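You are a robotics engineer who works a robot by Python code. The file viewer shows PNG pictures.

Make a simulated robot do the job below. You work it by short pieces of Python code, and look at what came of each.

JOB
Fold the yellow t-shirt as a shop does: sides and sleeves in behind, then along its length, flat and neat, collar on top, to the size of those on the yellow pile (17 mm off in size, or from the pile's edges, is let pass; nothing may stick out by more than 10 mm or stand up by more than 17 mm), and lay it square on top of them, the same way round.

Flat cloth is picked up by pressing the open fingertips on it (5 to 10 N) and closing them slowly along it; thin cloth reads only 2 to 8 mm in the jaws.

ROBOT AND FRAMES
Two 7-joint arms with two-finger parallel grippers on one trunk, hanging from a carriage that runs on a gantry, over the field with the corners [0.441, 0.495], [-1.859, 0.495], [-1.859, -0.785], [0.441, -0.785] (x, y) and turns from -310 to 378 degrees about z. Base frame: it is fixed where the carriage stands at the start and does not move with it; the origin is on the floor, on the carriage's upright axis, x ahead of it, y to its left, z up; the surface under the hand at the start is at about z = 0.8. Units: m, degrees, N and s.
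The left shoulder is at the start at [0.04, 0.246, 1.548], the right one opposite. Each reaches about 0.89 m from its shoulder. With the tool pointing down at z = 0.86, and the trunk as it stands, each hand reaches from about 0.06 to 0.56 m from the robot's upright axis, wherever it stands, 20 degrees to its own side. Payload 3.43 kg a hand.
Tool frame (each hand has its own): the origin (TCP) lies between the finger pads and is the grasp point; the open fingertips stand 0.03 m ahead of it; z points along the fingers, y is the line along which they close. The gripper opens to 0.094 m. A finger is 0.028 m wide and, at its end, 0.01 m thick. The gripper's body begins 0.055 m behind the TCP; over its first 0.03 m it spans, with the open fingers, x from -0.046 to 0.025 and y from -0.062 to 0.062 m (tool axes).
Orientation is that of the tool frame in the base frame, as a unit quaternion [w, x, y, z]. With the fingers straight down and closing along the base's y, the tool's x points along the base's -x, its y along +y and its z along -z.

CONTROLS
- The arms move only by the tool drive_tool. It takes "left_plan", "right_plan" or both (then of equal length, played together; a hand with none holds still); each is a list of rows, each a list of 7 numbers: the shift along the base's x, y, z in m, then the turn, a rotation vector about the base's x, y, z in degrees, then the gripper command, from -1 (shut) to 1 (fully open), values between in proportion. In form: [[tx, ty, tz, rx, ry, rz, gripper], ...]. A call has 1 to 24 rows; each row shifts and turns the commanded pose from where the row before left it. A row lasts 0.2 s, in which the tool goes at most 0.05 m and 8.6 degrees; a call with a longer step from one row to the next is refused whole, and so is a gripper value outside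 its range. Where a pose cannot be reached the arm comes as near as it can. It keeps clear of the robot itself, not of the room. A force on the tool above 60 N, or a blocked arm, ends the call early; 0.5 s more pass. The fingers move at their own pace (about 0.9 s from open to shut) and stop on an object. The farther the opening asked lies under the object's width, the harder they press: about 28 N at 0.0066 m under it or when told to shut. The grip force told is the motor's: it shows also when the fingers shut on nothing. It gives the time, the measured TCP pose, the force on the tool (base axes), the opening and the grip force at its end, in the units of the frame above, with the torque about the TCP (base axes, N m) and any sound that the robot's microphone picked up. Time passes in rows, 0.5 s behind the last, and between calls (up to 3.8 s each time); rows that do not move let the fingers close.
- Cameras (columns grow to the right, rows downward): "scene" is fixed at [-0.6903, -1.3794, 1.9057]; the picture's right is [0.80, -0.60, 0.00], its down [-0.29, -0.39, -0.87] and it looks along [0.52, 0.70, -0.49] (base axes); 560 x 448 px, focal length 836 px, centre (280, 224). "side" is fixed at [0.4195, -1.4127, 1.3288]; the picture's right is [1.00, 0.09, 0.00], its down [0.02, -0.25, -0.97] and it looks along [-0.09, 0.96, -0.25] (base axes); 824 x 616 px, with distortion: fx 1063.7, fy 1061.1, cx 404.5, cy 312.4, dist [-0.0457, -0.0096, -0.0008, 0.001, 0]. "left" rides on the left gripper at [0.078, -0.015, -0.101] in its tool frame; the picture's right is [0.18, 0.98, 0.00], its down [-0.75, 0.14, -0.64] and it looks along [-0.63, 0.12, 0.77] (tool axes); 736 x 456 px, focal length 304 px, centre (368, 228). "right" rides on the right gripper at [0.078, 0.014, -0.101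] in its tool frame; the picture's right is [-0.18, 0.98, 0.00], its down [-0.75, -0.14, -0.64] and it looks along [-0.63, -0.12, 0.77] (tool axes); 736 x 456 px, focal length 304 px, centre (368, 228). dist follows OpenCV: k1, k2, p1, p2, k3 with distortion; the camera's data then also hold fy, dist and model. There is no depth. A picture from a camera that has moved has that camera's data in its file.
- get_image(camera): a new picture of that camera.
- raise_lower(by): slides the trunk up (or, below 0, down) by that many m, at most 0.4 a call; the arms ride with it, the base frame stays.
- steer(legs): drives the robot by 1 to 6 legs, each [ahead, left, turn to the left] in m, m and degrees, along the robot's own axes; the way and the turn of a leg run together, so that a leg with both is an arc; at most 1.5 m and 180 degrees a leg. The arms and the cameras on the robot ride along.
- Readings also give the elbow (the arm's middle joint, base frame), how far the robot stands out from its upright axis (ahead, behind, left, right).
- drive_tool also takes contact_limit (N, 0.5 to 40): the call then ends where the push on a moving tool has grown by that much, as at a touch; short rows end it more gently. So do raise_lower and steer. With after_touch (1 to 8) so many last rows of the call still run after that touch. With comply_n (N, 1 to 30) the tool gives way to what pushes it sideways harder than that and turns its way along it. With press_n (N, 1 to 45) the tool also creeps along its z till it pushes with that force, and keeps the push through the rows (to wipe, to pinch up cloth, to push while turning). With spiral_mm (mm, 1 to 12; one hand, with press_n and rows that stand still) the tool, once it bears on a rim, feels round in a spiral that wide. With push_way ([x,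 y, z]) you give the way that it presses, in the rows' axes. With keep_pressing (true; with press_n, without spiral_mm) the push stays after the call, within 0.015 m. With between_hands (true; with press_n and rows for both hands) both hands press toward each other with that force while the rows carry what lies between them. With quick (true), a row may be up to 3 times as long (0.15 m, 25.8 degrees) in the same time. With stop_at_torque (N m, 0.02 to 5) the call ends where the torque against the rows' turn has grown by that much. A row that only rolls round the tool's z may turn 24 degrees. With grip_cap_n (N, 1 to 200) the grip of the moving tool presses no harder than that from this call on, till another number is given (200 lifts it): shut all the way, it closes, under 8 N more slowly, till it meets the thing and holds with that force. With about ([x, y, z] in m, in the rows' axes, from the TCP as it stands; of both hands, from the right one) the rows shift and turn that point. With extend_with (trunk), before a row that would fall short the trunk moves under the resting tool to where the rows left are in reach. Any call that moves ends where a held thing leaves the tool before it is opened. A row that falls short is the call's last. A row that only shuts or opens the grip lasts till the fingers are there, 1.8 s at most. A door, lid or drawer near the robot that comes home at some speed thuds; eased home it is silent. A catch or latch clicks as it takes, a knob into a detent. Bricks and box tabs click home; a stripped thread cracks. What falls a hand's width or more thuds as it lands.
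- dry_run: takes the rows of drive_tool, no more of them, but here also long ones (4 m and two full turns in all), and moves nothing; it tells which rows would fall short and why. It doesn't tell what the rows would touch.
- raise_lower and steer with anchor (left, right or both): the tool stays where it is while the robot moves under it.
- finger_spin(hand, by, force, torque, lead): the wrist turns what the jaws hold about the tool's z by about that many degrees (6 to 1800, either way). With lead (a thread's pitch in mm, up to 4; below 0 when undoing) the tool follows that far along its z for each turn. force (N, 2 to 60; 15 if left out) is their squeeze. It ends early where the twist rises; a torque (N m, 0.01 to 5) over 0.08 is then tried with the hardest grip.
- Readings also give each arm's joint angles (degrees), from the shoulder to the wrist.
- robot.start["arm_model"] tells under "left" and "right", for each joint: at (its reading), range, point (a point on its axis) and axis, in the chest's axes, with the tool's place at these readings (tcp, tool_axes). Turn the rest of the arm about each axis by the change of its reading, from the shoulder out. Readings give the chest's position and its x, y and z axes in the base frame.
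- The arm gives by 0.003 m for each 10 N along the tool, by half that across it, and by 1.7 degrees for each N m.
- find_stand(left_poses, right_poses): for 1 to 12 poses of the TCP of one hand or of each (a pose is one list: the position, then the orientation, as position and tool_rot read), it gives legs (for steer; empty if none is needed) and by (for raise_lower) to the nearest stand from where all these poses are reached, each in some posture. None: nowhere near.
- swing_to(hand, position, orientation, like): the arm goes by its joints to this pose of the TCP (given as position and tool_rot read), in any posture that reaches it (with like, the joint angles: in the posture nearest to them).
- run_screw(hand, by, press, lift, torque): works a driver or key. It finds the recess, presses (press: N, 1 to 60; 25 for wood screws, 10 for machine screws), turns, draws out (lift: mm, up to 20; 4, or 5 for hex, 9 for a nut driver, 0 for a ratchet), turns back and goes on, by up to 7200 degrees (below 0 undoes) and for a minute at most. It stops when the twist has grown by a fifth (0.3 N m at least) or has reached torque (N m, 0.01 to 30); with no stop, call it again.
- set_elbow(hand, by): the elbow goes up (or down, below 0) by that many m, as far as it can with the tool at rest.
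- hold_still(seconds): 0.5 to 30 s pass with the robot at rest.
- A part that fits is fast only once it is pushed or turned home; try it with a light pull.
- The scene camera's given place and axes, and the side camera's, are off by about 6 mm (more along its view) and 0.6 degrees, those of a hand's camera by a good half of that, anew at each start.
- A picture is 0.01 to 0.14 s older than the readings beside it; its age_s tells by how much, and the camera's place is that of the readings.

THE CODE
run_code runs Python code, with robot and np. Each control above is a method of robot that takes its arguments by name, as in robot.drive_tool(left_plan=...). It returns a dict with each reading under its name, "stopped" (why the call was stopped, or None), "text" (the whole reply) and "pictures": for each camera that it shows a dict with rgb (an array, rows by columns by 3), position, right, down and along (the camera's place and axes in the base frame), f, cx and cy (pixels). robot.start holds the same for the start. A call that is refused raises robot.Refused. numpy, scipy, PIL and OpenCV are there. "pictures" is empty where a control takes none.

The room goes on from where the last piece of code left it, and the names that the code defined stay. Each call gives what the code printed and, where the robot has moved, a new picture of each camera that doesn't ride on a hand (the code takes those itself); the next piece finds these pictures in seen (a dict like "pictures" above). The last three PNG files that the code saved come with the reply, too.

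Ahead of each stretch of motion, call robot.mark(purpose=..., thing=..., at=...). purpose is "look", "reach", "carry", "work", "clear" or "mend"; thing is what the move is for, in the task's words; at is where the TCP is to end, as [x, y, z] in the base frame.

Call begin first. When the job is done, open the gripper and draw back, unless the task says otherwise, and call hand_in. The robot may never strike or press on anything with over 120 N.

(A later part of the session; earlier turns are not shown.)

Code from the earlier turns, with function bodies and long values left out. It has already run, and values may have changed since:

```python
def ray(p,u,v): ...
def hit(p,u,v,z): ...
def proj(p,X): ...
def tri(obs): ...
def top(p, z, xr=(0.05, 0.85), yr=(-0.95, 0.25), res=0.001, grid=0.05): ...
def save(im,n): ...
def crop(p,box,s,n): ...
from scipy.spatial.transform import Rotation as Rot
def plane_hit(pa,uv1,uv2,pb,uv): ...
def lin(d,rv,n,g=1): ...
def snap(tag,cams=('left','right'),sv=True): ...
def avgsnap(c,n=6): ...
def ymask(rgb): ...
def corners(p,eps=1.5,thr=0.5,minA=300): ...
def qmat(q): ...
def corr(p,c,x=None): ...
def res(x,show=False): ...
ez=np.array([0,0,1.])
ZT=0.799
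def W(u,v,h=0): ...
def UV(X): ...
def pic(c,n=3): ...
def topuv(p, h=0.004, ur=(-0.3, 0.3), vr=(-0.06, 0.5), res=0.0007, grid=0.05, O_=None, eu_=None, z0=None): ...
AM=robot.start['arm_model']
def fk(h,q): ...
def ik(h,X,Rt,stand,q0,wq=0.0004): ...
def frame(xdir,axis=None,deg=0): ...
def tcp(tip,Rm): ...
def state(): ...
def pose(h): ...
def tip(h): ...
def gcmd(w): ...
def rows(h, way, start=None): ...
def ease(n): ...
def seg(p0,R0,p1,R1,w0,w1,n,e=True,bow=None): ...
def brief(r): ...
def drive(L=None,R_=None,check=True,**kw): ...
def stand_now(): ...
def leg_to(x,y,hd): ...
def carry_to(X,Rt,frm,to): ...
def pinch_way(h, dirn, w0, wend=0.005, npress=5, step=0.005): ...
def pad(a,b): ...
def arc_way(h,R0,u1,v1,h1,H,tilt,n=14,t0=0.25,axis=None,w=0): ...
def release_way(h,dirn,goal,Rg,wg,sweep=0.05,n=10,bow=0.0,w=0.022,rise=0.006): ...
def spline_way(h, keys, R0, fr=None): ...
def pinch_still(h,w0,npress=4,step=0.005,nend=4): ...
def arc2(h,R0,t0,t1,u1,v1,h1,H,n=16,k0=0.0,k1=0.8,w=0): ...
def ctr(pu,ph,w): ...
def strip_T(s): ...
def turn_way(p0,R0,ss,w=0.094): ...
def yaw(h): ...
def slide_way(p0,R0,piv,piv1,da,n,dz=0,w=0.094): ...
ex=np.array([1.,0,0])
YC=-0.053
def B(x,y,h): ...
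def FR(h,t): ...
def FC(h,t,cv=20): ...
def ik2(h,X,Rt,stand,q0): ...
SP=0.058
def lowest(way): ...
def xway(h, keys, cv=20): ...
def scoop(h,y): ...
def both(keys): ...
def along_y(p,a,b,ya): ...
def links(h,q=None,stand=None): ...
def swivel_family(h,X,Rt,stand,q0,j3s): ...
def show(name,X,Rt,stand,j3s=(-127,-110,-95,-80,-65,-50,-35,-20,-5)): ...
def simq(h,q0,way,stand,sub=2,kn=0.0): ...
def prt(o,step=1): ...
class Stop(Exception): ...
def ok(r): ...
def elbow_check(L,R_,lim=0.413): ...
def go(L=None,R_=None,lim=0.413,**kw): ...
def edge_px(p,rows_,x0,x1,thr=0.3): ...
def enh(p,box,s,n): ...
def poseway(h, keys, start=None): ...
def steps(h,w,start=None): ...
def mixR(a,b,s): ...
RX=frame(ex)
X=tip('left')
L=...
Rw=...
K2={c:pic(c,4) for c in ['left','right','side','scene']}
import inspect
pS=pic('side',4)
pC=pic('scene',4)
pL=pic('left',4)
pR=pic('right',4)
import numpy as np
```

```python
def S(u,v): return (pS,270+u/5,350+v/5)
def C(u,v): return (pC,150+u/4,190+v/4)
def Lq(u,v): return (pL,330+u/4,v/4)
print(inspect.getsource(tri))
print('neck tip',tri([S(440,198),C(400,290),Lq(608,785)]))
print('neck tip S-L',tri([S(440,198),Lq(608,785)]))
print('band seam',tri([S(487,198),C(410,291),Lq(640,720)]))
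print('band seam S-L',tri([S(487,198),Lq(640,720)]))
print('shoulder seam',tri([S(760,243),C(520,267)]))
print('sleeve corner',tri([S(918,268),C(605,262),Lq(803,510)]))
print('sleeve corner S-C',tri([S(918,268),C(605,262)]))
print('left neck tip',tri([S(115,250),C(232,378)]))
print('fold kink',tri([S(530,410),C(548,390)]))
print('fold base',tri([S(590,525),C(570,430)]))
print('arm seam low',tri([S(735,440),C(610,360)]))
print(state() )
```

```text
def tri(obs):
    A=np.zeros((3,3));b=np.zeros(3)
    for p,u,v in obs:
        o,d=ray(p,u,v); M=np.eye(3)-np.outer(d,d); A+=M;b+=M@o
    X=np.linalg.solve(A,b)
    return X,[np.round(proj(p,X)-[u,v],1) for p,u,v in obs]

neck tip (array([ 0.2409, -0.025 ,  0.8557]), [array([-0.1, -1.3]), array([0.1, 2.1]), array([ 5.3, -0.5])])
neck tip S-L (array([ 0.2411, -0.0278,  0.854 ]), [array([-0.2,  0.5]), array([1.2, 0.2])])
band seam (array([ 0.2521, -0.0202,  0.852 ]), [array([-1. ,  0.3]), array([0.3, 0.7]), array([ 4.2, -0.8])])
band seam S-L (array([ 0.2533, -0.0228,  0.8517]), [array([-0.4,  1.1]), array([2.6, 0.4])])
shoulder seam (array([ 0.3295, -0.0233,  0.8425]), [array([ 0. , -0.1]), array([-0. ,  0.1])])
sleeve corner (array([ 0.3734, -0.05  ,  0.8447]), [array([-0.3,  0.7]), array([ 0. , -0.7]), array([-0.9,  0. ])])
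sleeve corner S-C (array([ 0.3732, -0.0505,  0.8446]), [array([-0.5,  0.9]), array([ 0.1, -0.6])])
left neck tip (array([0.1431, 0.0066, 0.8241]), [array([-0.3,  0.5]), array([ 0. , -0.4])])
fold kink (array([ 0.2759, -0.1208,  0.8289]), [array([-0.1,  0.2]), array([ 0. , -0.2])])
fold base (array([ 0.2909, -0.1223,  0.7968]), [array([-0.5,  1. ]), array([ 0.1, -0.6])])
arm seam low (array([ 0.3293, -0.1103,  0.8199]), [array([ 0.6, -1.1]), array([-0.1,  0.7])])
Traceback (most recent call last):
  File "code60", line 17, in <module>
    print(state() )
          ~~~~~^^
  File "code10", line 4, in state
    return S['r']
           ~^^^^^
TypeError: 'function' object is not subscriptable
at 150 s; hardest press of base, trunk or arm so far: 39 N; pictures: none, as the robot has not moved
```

```python
def Ss(u,v): return (pS,270+u/5,350+v/5)
S={}
r=ok(robot.hold_still(seconds=0.5))
print(r['text'])
```

```text
t 150.8 stopped None
  left tip uvh [-0.2384  0.3454  0.0071] tcp [0.1434, 0.0154, 0.8235] F [-1.5, -0.3, 1.6] open 0.0075 grip 15.8 q [-21.5, 4.9, -93.6, 30.3, 68.6, 8.1, -23.6]
  right tip uvh [0.0521 0.2489 0.0064] tcp [0.4664, -0.0524, 0.8354] F [-1.6, 1.4, 2.3] open 0.0921 grip 0.0 q [36.8, 0.7, -95.8, 48.0, -45.4, -32.9, -53.7]
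  stand [0.138, -0.0559, -0.1] [0.1382, -0.0536, 1.548]
  > hardest press of base, trunk or arm so far: 39 N
  > stops so far: 3
  elbows [0.052, 0.19, 1.232] [0.379, -0.273, 1.275]
t: 150.8
left_position: [0.1434, 0.0154, 0.8235]
left_tool_rot: [0.414, 0.68, 0.573, 0.195]
left_contact_force: [-1.5, -0.3, 1.6]
left_mean force: [-1.53, -0.26, 1.58]
left_wrist_torque: [0.0, 0.03, -0.03]
left_opening: 0.0075
left_gripper_force: 15.8
left_joint angles: [-21.5, 4.9, -93.6, 30.3, 68.6, 8.1, -23.6]
left_elbow: [0.052, 0.19, 1.232]
right_position: [0.4664, -0.0524, 0.8354]
right_tool_rot: [-0.002, 1.0, -0.001, -0.002]
right_contact_force: [-1.6, 1.4, 2.3]
right_mean force: [-1.62, 1.43, 2.42]
right_wrist_torque: [-0.33, -0.08, 0.35]
right_opening: 0.0921
right_gripper_force: 0.0
right_joint angles: [36.8, 0.7, -95.8, 48.0, -45.4, -32.9, -53.7]
right_elbow: [0.379, -0.273, 1.275]
trunk travel left (down, up): [-0.781, 0.0]
robot x, y, heading: [0.138, -0.0559, -0.1]
stands out: [0.43, 0.25, 0.32, 0.3]
chest position: [0.1382, -0.0536, 1.548]
chest axes: [[1.0, -0.0009, 0.0], [0.0009, 1.0, 0.0], [0.0, 0.0, 1.0]]
hardest press of base, trunk or arm so far: 39 N
stops so far: 3
at 151 s; hardest press of base, trunk or arm so far: 39 N; pictures: scene, side
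```

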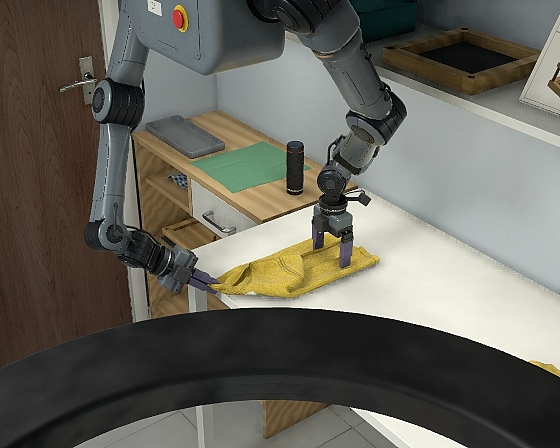

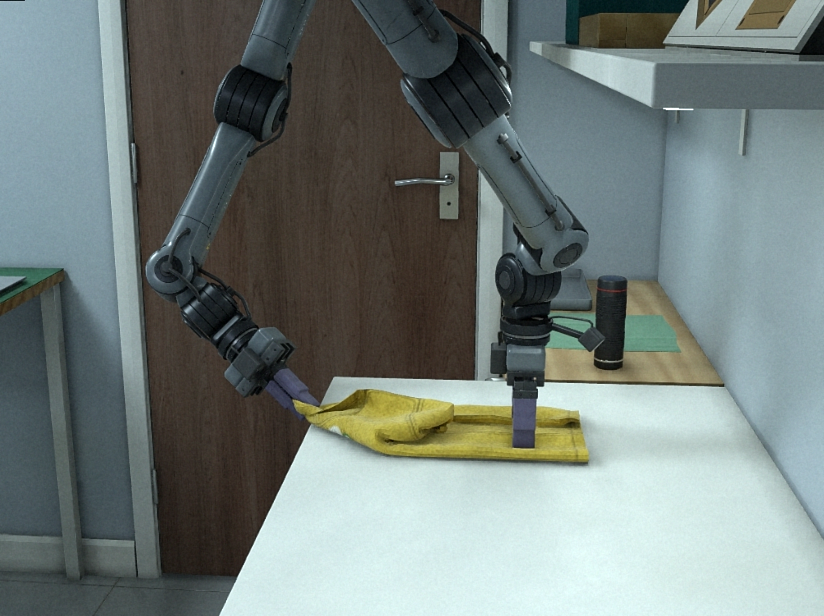

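```python
st=stand_now(); stn=(st[0],st[1],st[2],0)
for t in (0,20,30,40):
    Rg=frame(ex,ex,-t)
    w=poseway('right',[0.092,(3,B(0.44,-0.045,0.07),mixR(RX,Rg,0.3),0.07),(10,B(0.262,-0.005,0.09),Rg,0.032),(13,B(0.258,-0.033,0.038),Rg,0.032)])
    print(t,Rg[:,2].round(2)); prt(simq('right',state()['right_joint angles'],w,stn),6)
for y in (0.02,0.01,0,-0.01,-0.02):
    for (u,v) in ((300,710),(500,615),(700,535)):
        o,d=ray(pL,330+u/4,v/4); s=(y-o[1])/d[1]; print(y,(o+s*d-[0,0,ZT]).round(3),end=' ')
    print()
print(AM['right']['range'])
```

```text
0 [ 0.  0. -1.]
    [ 38.   4. -94.  57. -50. -37. -49.] 0.0 [ 0.385 -0.294  1.278]
    [ 30.   7. -95.  82. -61. -55. -28.] 0.0 [ 0.348 -0.312  1.254]
    [  28.    7. -107.   79.  -45.  -55.  -32.] 0.0 [ 0.328 -0.314  1.243]
    [  28.    7. -107.   79.  -45.  -55.  -32.] 0.0 [ 0.328 -0.314  1.243]
20 [ 0.   -0.34 -0.94]
    [ 38.   2. -94.  55. -52. -38. -48.] 0.0 [ 0.385 -0.283  1.279]
    [ 29.  -7. -93.  63. -80. -60. -16.] 0.0 [ 0.339 -0.229  1.257]
    [  31.  -18. -120.   51.  -73.  -43.   -4.] 0.0 [ 0.325 -0.169  1.27 ]
    [  31.  -18. -120.   51.  -73.  -43.   -4.] 0.0 [ 0.325 -0.169  1.27 ]
30 [ 0.   -0.5  -0.87]
    [ 38.   2. -94.  54. -53. -39. -48.] 0.0 [ 0.385 -0.278  1.279]
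    [  33.  -16. -103.   51.  -84.  -51.   -9.] 0.0 [ 0.346 -0.176  1.279]
    [ 17. -20. -90.  33. -67. -75. -32.] 0.0 [ 0.266 -0.154  1.253]
    [ 17. -20. -90.  33. -67. -75. -32.] 0.0 [ 0.266 -0.154  1.253]
40 [ 0.   -0.64 -0.77]
    [ 38.   1. -94.  53. -53. -39. -47.] 0.0 [ 0.385 -0.273  1.279]
    [ 24. -21. -83.  36. -84. -74. -23.] 0.0 [ 0.305 -0.149  1.271]
    [ 10. -23. -81.  26. -35. -90. -66.] 0.0 [ 0.237 -0.139  1.254]
    [ 10. -23. -81.  26. -35. -90. -66.] 0.0 [ 0.237 -0.139  1.254]
0.02 [0.171 0.02  0.023] 0.02 [0.203 0.02  0.031] 0.02 [0.238 0.02  0.042] 
0.01 [0.179 0.01  0.02 ] 0.01 [0.214 0.01  0.029] 0.01 [0.254 0.01  0.041] 
0 [0.188 0.    0.017] 0 [0.226 0.    0.027] 0 [0.269 0.    0.039] 
-0.01 [ 0.197 -0.01   0.014] -0.01 [ 0.238 -0.01   0.024] -0.01 [ 0.284 -0.01   0.038] 
-0.02 [ 0.205 -0.02   0.011] -0.02 [ 0.249 -0.02   0.022] -0.02 [ 0.299 -0.02   0.037] 
[[-66.0, 170.0], [-23.0, 147.0], [-147.0, 147.0], [2.0, 144.0], [-84.0, 84.0], [-115.0, 115.0], [-172.0, 172.0]]
at 151 s; hardest press of base, trunk or arm so far: 39 N; pictures: none, as the robot has not moved
```

```python
robot.mark(purpose='mend',thing="yellow t-shirt's dog-eared right shoulder",at=[0.255,-0.028,0.868])
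Rg=frame(ex,ex,-8)
w=poseway('right',[0.092,(3,B(0.455,-0.05,0.06),mixR(RX,Rg,0.2),0.075),(6,B(0.36,-0.035,0.105),mixR(RX,Rg,0.6),0.05),(10,B(0.256,-0.022,0.088),Rg,0.036)])
print(steps('right',w))
go(None,w)
pR=pic('right',4); pS=pic('side',3); pL=pic('left',3)
save(pR['rgb'],'a_right.png'); crop(pR,(200,0,560,290),3,'b_right.png'); crop(pS,(270,330,480,490),5,'b_side.png')
```

```text
(np.float64(0.0425), np.float64(1.07))
  sim right elbow x max 0.39 j2 min -0.1 err 0.0 end [ 25.  -0. -97.  77. -75. -64. -12.]
t 153.5 stopped None
  left tip uvh [-0.2384  0.3455  0.007 ] tcp [0.1434, 0.0155, 0.8235] F [-1.5, 2.4, 0.8] open 0.0075 grip 15.9 q [-21.5, 4.9, -93.6, 30.3, 68.6, 8.1, -23.6]
  right tip uvh [-0.1524  0.3059  0.087 ] tcp [0.2559, -0.0185, 0.9157] F [0.9, 0.5, -0.3] open 0.0351 grip 0.0 q [24.4, 0.2, -96.8, 77.5, -75.0, -64.3, -12.6]
  stand [0.138, -0.0559, -0.1] [0.1382, -0.0536, 1.548]
  > right joints allow a turn about the tool's z of: [360.0, -190.0]
  > hardest press of base, trunk or arm so far: 39 N
  > stops so far: 3
  elbows [0.052, 0.19, 1.232] [0.314, -0.27, 1.238]
at 154 s; hardest press of base, trunk or arm so far: 39 N; pictures: scene, side, a_right.png, b_right.png, b_side.png
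```

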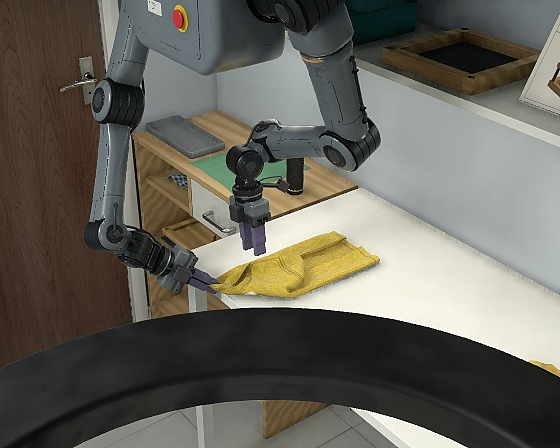

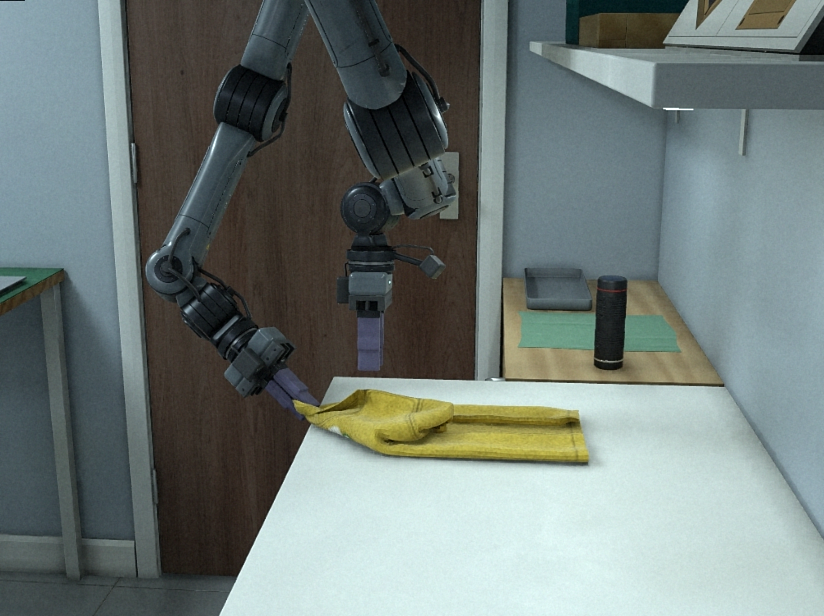

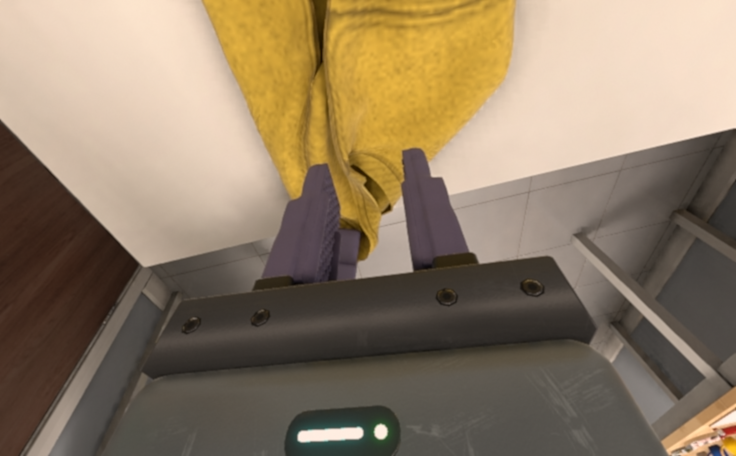

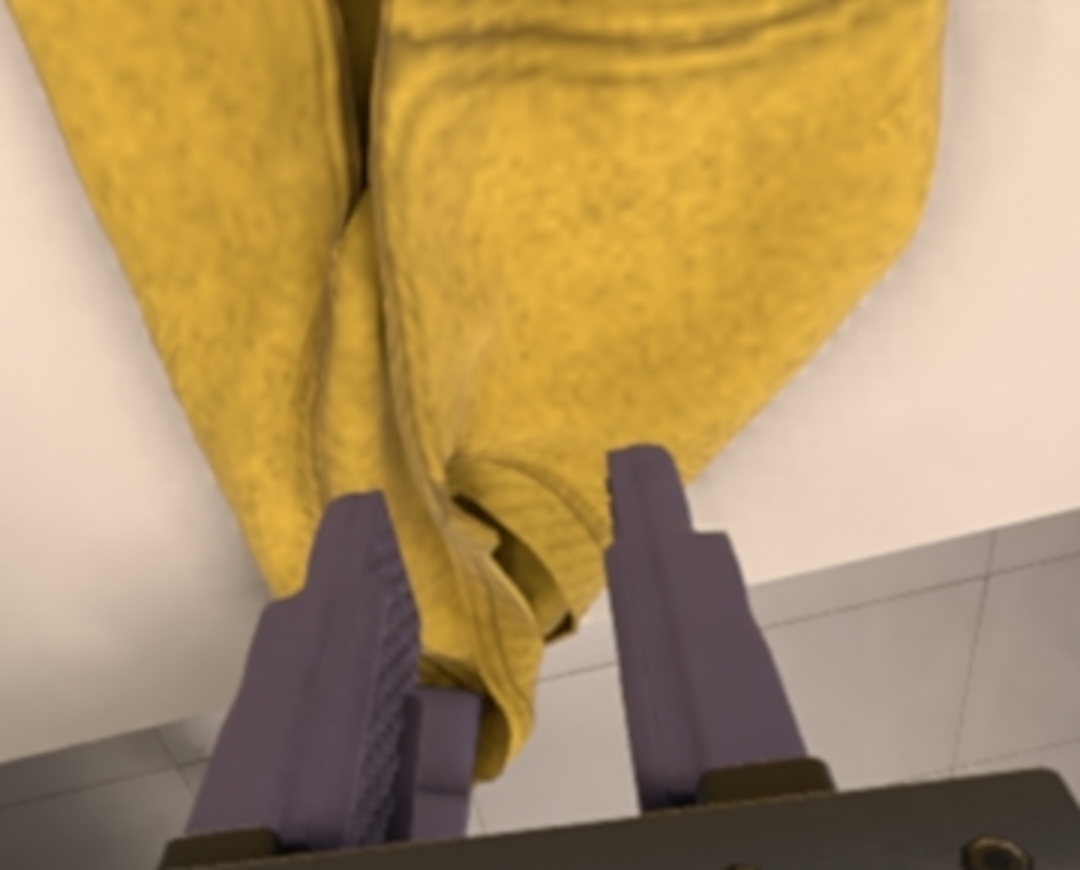

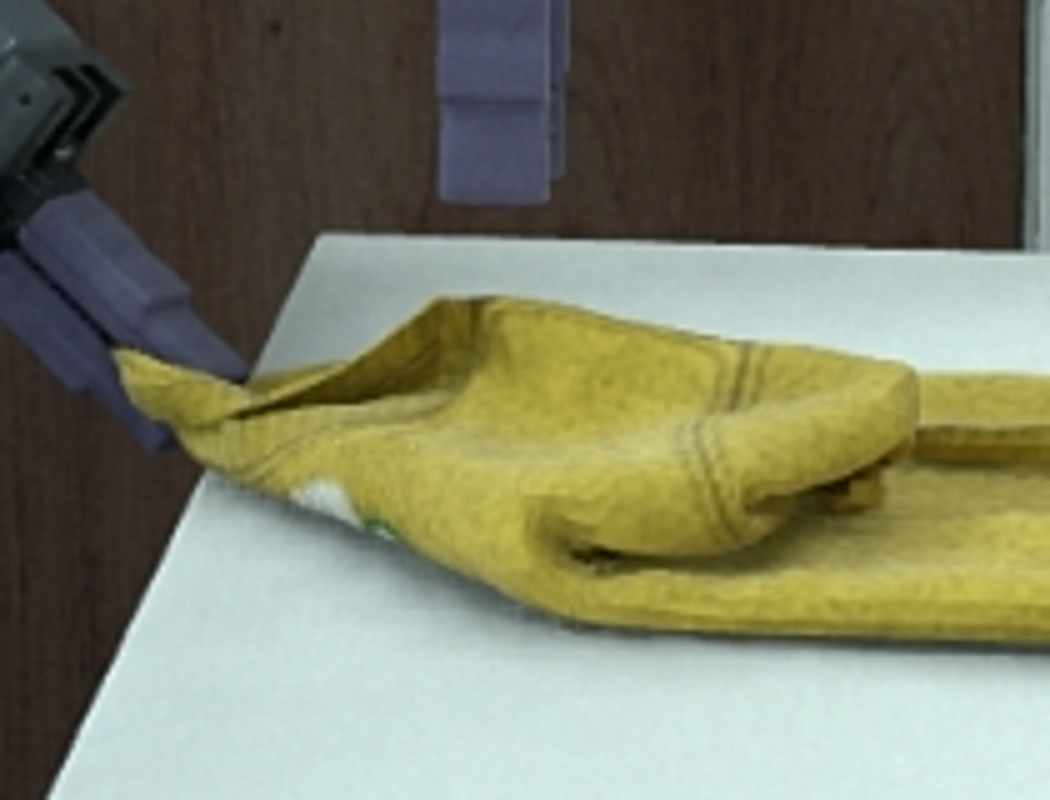

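```python
robot.mark(purpose='mend',thing="yellow t-shirt's right neck tip",at=[0.255,-0.024,0.866])
w=poseway('right',[0.035,(2,B(0.255,-0.024,0.058),Rg,0.028),(4,B(0.255,-0.028,0.037),Rg,0.026)])
w+= [(w[-1][0],Rg,0.012),(w[-1][0],Rg,0),(w[-1][0],Rg,0)]
go(None,w)
pR=pic('right',4); pS=pic('side',3); pL=pic('left',3)
crop(pR,(200,0,560,290),3,'b_right.png'); crop(pS,(270,330,480,490),5,'b_side.png'); crop(pL,(330,0,620,260),3,'b_left.png')
```

```text
sim right elbow x max 0.319 j2 min -0.8 err 0.0 end [  26.   -1. -105.   69.  -59.  -58.  -23.]
t 155.6 stopped None
  left tip uvh [-0.2384  0.3454  0.0071] tcp [0.1434, 0.0154, 0.8235] F [-2.0, 2.5, 0.8] open 0.0075 grip 16.8 q [-21.5, 4.9, -93.6, 30.3, 68.6, 8.1, -23.6]
  right tip uvh [-0.1531  0.3011  0.0369] tcp [0.256, -0.0235, 0.8656] F [1.4, 1.4, 0.4] open 0.0 grip 21.5 q [25.8, -0.6, -104.3, 69.4, -58.3, -57.6, -24.0]
  stand [0.138, -0.0559, -0.1] [0.1382, -0.0536, 1.548]
  > right joints allow a turn about the tool's z of: [300.0, -120.0]
  > hardest press of base, trunk or arm so far: 39 N
  > stops so far: 3
  elbows [0.052, 0.19, 1.232] [0.318, -0.266, 1.24]
at 156 s; hardest press of base, trunk or arm so far: 39 N; pictures: scene, side, b_right.png, b_side.png, b_left.png
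```

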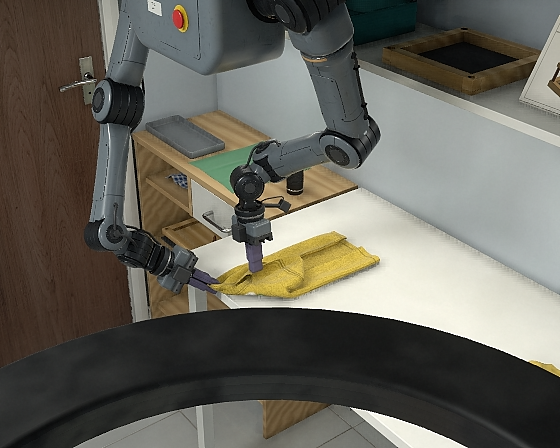

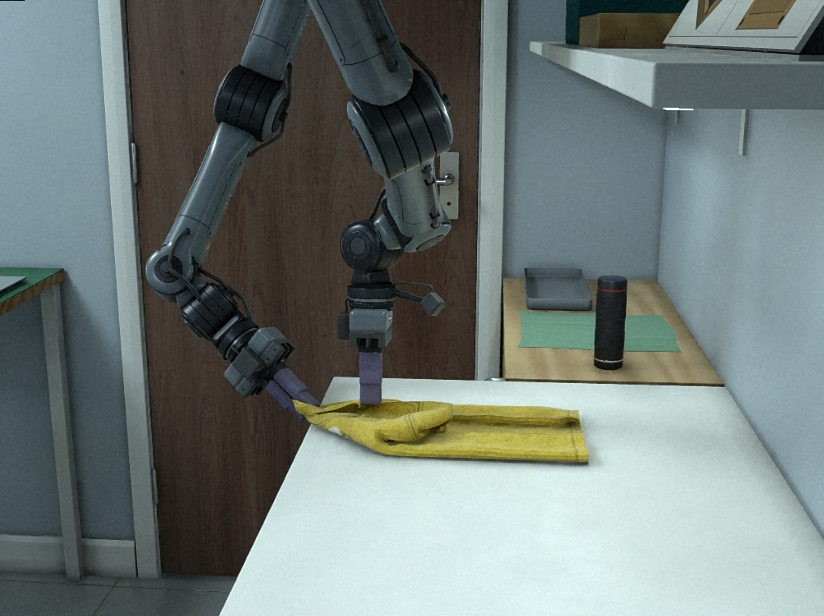

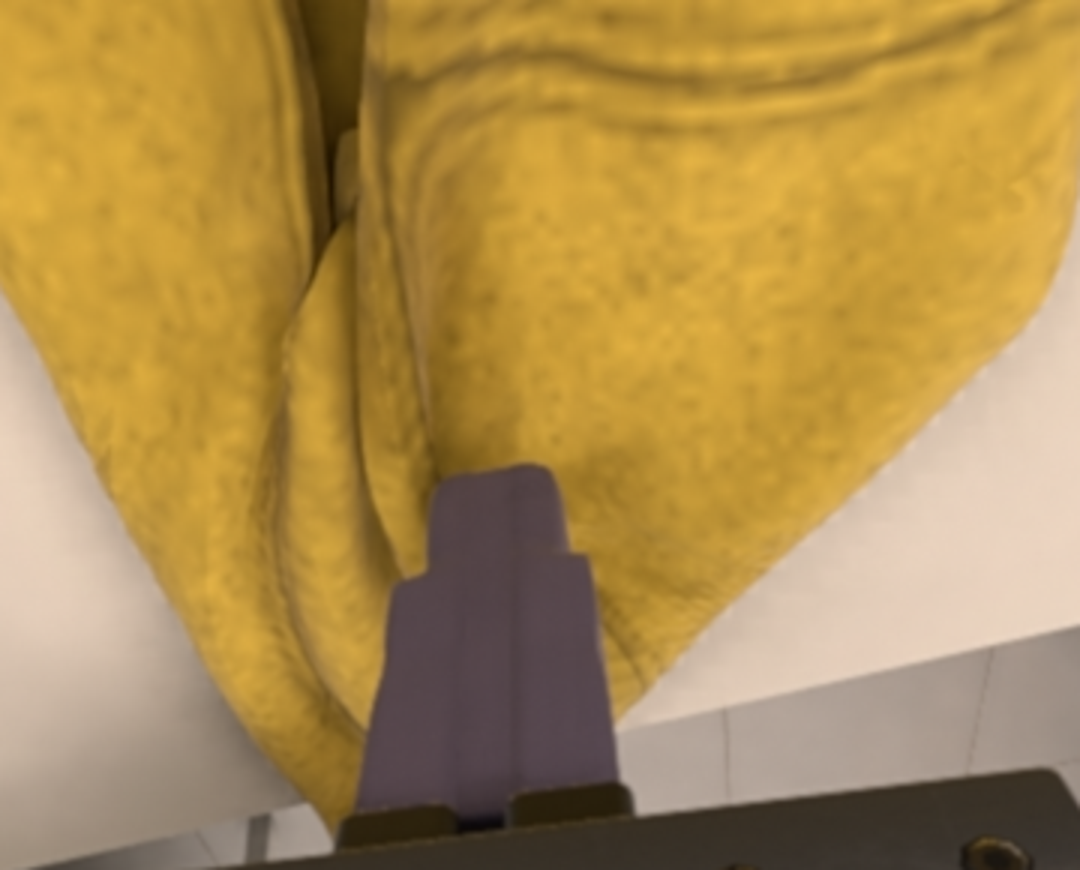

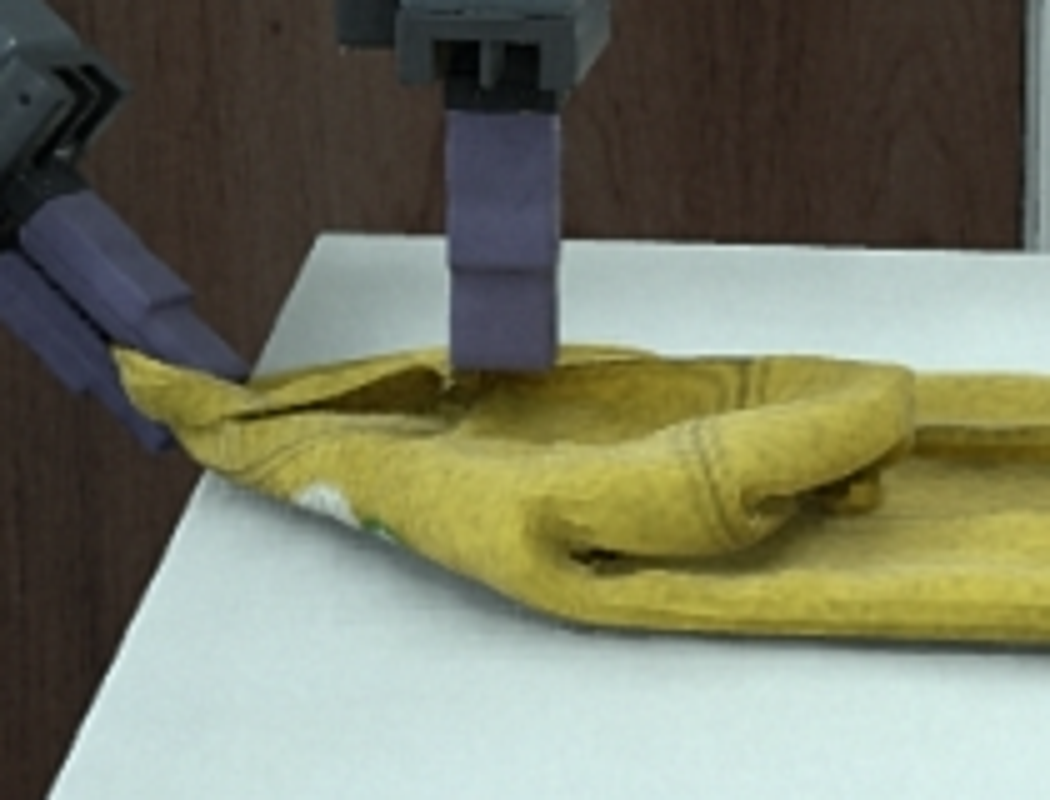

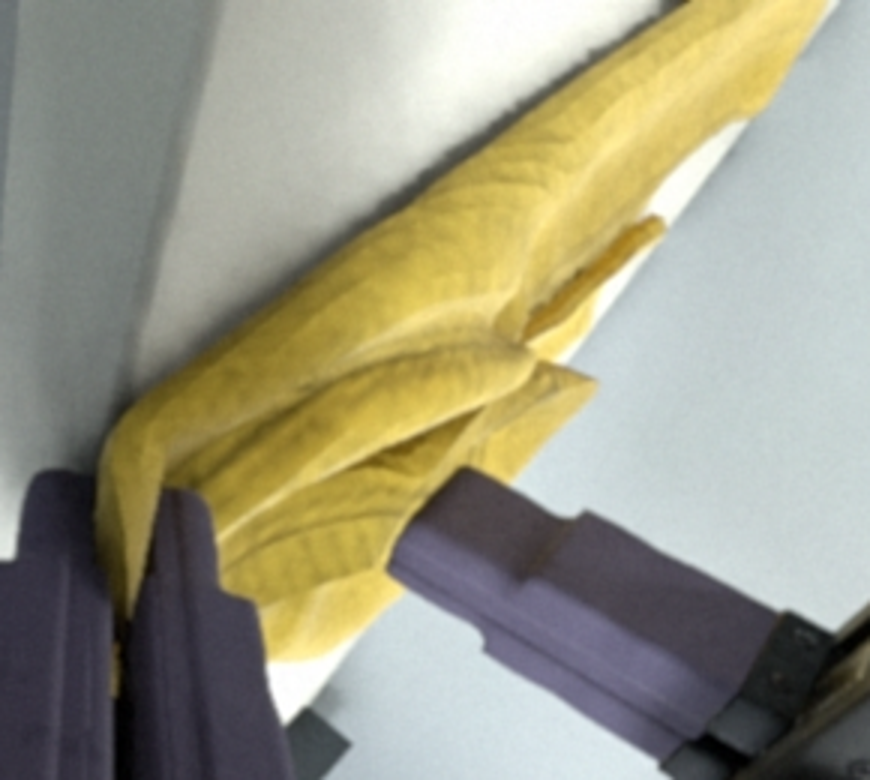

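```python
robot.mark(purpose='mend',thing="yellow t-shirt's right neck tip",at=[0.262,-0.028,0.895])
w=poseway('right',[0.0,(2,B(0.258,-0.029,0.062),Rg,0.02),(4,B(0.262,-0.033,0.07),Rg,0.062)])
go(None,w)
pR=pic('right',4); pS=pic('side',3); pL=pic('left',3); pC=pic('scene',3)
crop(pR,(200,0,560,290),3,'b_right.png'); crop(pS,(270,330,480,490),5,'b_side.png'); crop(pL,(330,0,620,260),3,'b_left.png')
```

```text
sim right elbow x max 0.321 j2 min 0.2 err 0.0 end [ 26.   2. -99.  76. -69. -62. -17.]
t 156.7 stopped None
  left tip uvh [-0.2383  0.3452  0.0071] tcp [0.1435, 0.0152, 0.8235] F [-2.0, 2.4, 1.4] open 0.0075 grip 15.8 q [-21.5, 4.9, -93.6, 30.3, 68.6, 8.1, -23.6]
  right tip uvh [-0.148   0.2943  0.0696] tcp [0.2619, -0.0293, 0.8983] F [-0.5, 0.6, 1.3] open 0.0615 grip 0.1 q [25.5, 1.4, -99.0, 75.8, -69.2, -62.0, -17.5]
  stand [0.138, -0.0559, -0.1] [0.1382, -0.0537, 1.548]
  > right joints allow a turn about the tool's z of: [360.0, -170.0]
  > hardest press of base, trunk or arm so far: 39 N
  > stops so far: 3
  elbows [0.052, 0.19, 1.232] [0.32, -0.278, 1.239]
at 157 s; hardest press of base, trunk or arm so far: 39 N; pictures: scene, side, b_right.png, b_side.png, b_left.png
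```

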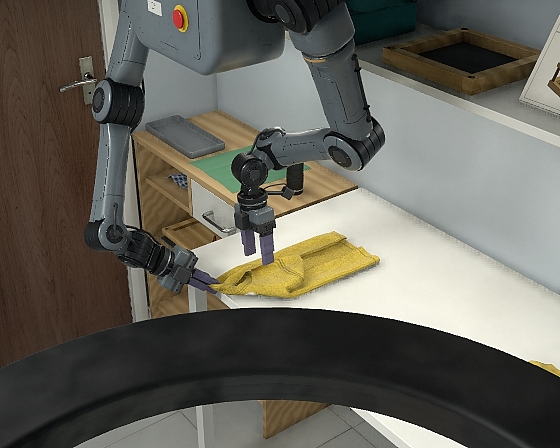

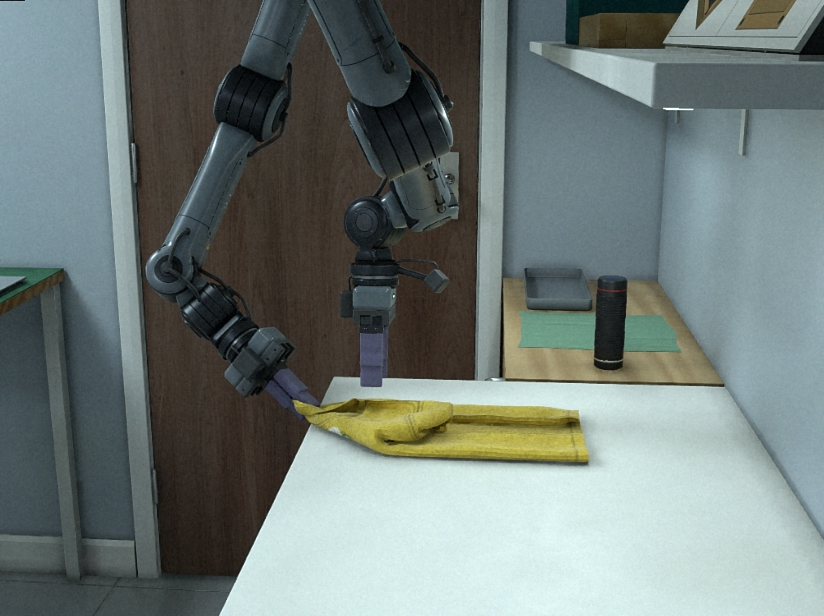

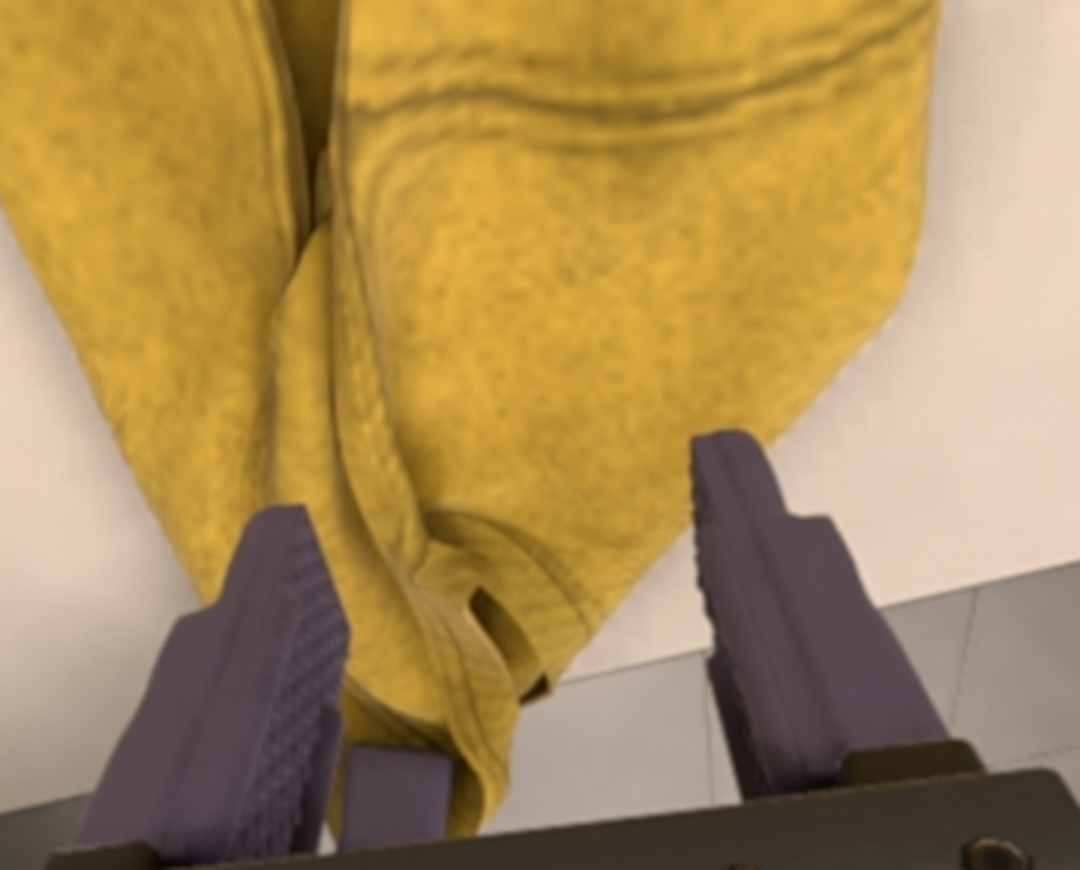

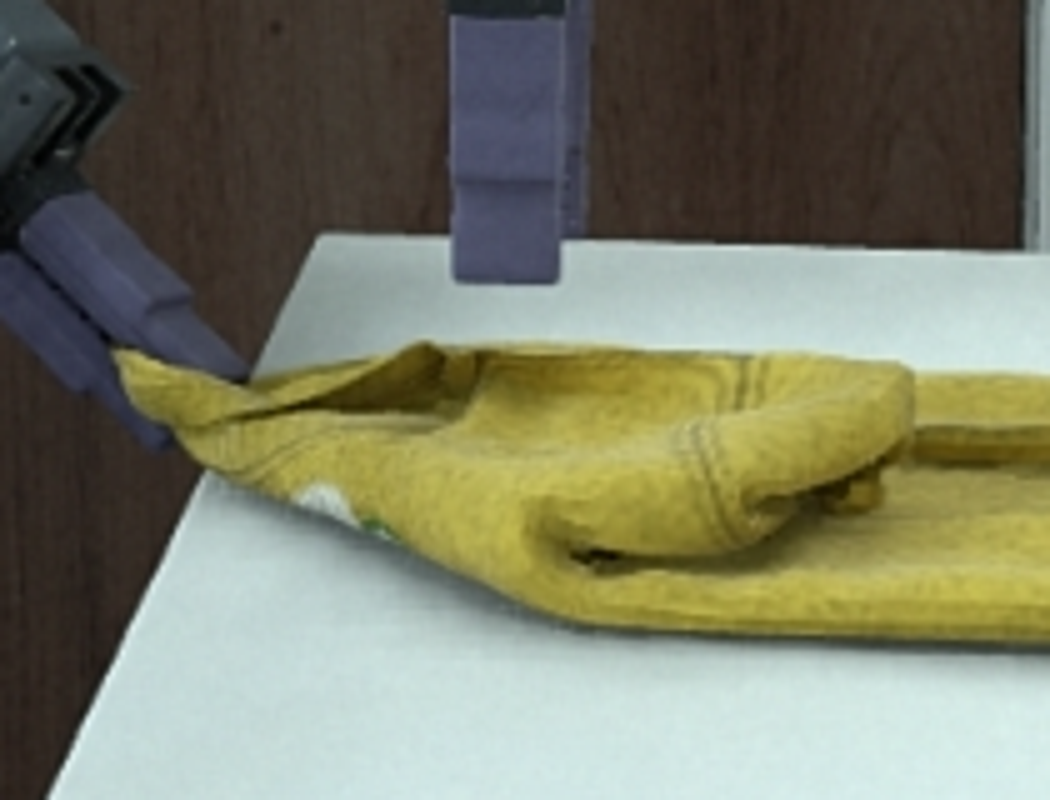

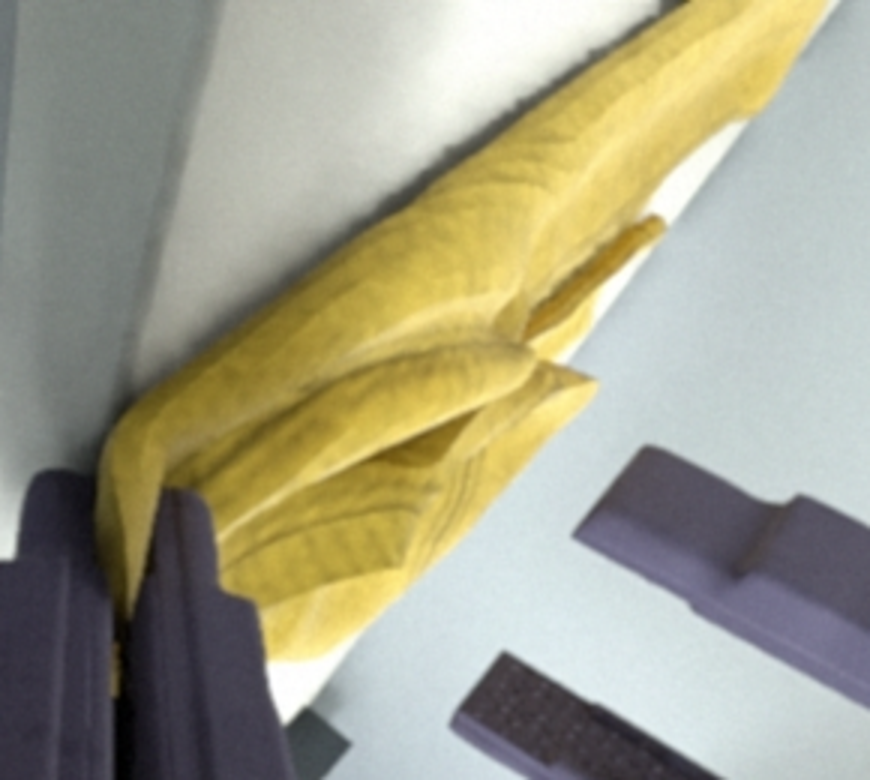

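```python
def s_(u,v): return (pS,270+u/5,330+v/5)
def r_(u,v): return (pR,200+u/3,v/3)
def l_(u,v): return (pL,330+u/3,v/3)
print('seam top',tri([s_(742,355),r_(340,110)]))
print('neck tip',tri([s_(428,342),r_(418,578),l_(403,565)]))
print('seam low',tri([s_(715,525),r_(930,10)]))
print('left sleeve corner',tri([r_(272,320),l_(530,352)]))
for z in (0.012,0.018,0.024):
    print(z,[ (hit(*r_(u,v),ZT+z)).round(3) for u,v in ((272,0),(305,200),(300,270),(0,200))])
for z in (0.036,0.042,0.048):
    print(z,[ (hit(*r_(u,v),ZT+z)).round(3) for u,v in ((340,0),(333,110),(330,250),(340,450))])
crop(pC,(200,225,330,310),8,'b_scene.png'); enh(pS,(360,380,480,470),8,'b_side.png')
```

```text
seam top (array([ 0.3235, -0.0253,  0.8395]), [array([-0.8, -0.1]), array([-0.8, -2.9])])
neck tip (array([ 0.2363, -0.0207,  0.8396]), [array([-0.5, -0.2]), array([6.9, 3.5]), array([ 3. , -7.7])])
seam low (array([ 0.32  , -0.1224,  0.8277]), [array([-3.3, -0.5]), array([  0.2, -10.8])])
left sleeve corner (array([ 0.2929, -0.0046,  0.8305]), [array([1. , 0.3]), array([ 0.5, -0.7])])
0.012 [array([ 0.336, -0.018,  0.811]), array([ 0.307, -0.014,  0.811]), array([ 0.296, -0.009,  0.811]), array([0.318, 0.038, 0.811])]
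0.018 [array([ 0.336, -0.019,  0.817]), array([ 0.308, -0.015,  0.817]), array([ 0.297, -0.01 ,  0.817]), array([0.319, 0.036, 0.817])]
0.024 [array([ 0.337, -0.019,  0.823]), array([ 0.309, -0.015,  0.823]), array([ 0.298, -0.011,  0.823]), array([0.319, 0.034, 0.823])]
0.036 [array([ 0.335, -0.029,  0.835]), array([ 0.322, -0.024,  0.835]), array([ 0.303, -0.018,  0.835]), array([ 0.269, -0.009,  0.835])]
0.042 [array([ 0.335, -0.029,  0.841]), array([ 0.323, -0.024,  0.841]), array([ 0.304, -0.018,  0.841]), array([ 0.271, -0.01 ,  0.841])]
0.048 [array([ 0.335, -0.029,  0.847]), array([ 0.323, -0.025,  0.847]), array([ 0.306, -0.019,  0.847]), array([ 0.274, -0.011,  0.847])]
at 157 s; hardest press of base, trunk or arm so far: 39 N; pictures: b_scene.png, b_side.png
```

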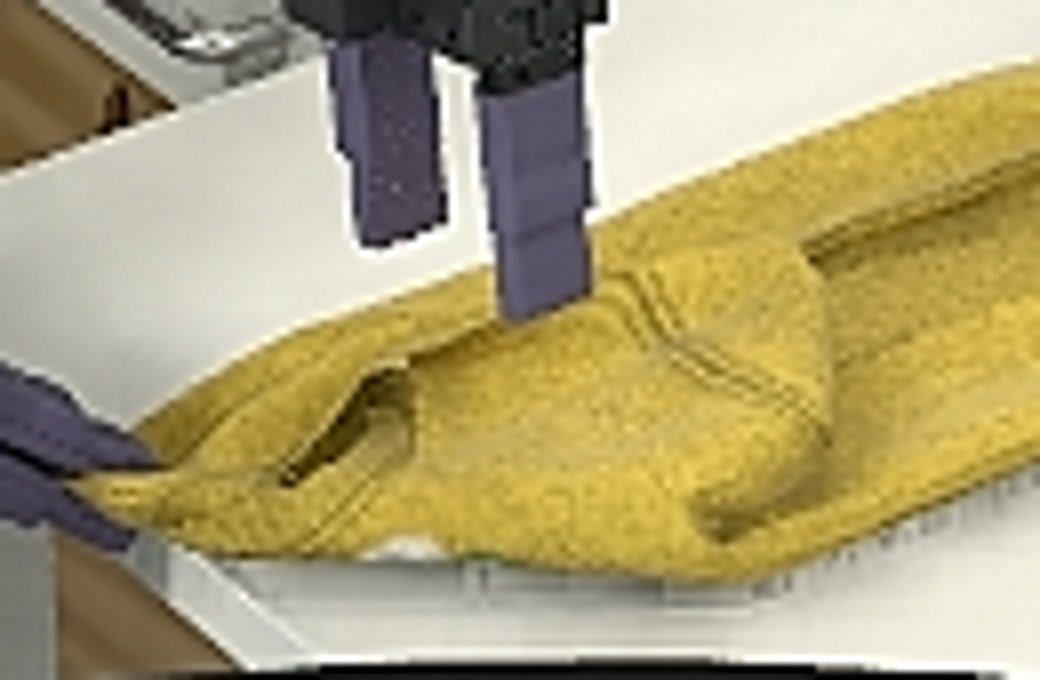

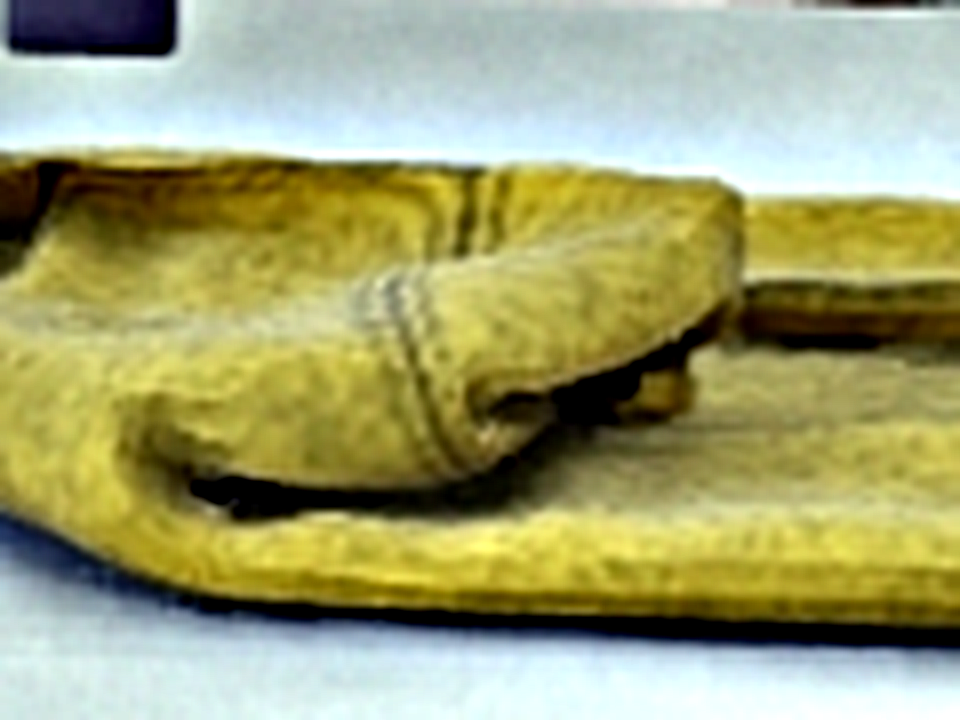

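```python
Rz=lambda a: Rot.from_euler('z',a,degrees=True).as_matrix()
Rg=Rz(-22)@frame(ex,ex,-12); nE=np.array([np.sin(np.radians(22)),np.cos(np.radians(22)),0])
E=B(0.337,-0.030,0)
c0=E-0.014*nE
robot.mark(purpose='mend',thing="yellow t-shirt's right shoulder seam",at=list(map(float,tcp(c0+0.024*ez,Rg))))
w=poseway('right',[0.0615,(4,c0+0.068*ez+0.004*nE,Rg,0.05),(7,c0+0.025*ez,Rg,0.05)])
print(steps('right',w)); prt(simq('right',state()['right_joint angles'],w,stn),3)
go(None,w)
pR=pic('right',4); pS=pic('side',3); pL=pic('left',3); pC=pic('scene',3)
crop(pR,(200,0,560,290),3,'b_right.png'); crop(pS,(270,330,480,490),5,'b_side.png'); crop(pL,(330,0,620,260),3,'b_left.png')
```

```text
(np.float64(0.0276), np.float64(5.63))
    [ 26.   1. -95.  73. -71. -61. -15.] 0.0 [ 0.326 -0.276  1.243]
    [ 27.  -1. -86.  65. -74. -59.  -7.] 0.0 [ 0.332 -0.265  1.247]
    [ 27.  -2. -92.  56. -61. -54. -17.] 0.0 [ 0.329 -0.256  1.246]
    [ 27.  -2. -92.  56. -61. -54. -17.] 0.0 [ 0.329 -0.256  1.246]
  sim right elbow x max 0.333 j2 min -2.2 err 0.0 end [ 27.  -2. -92.  56. -61. -54. -17.]
t 159.0 stopped None
  left tip uvh [-0.2384  0.3454  0.0071] tcp [0.1434, 0.0154, 0.8235] F [-2.1, 1.9, 1.7] open 0.0075 grip 16.3 q [-21.5, 4.8, -93.6, 30.3, 68.6, 8.1, -23.6]
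  right tip uvh [-0.0809  0.2766  0.0256] tcp [0.3331, -0.0365, 0.8539] F [0.9, -0.6, 0.7] open 0.0495 grip 0.1 q [26.4, -2.2, -91.1, 56.5, -61.3, -54.5, -16.8]
  stand [0.138, -0.0558, -0.1] [0.1382, -0.0536, 1.548]
  > right joints allow a turn about the tool's z of: [270.0, -200.0]
  > hardest press of base, trunk or arm so far: 39 N
  > stops so far: 3
  elbows [0.052, 0.19, 1.232] [0.3279, -0.256, 1.246]
at 159 s; hardest press of base, trunk or arm so far: 39 N; pictures: scene, side, b_right.png, b_side.png, b_left.png
```

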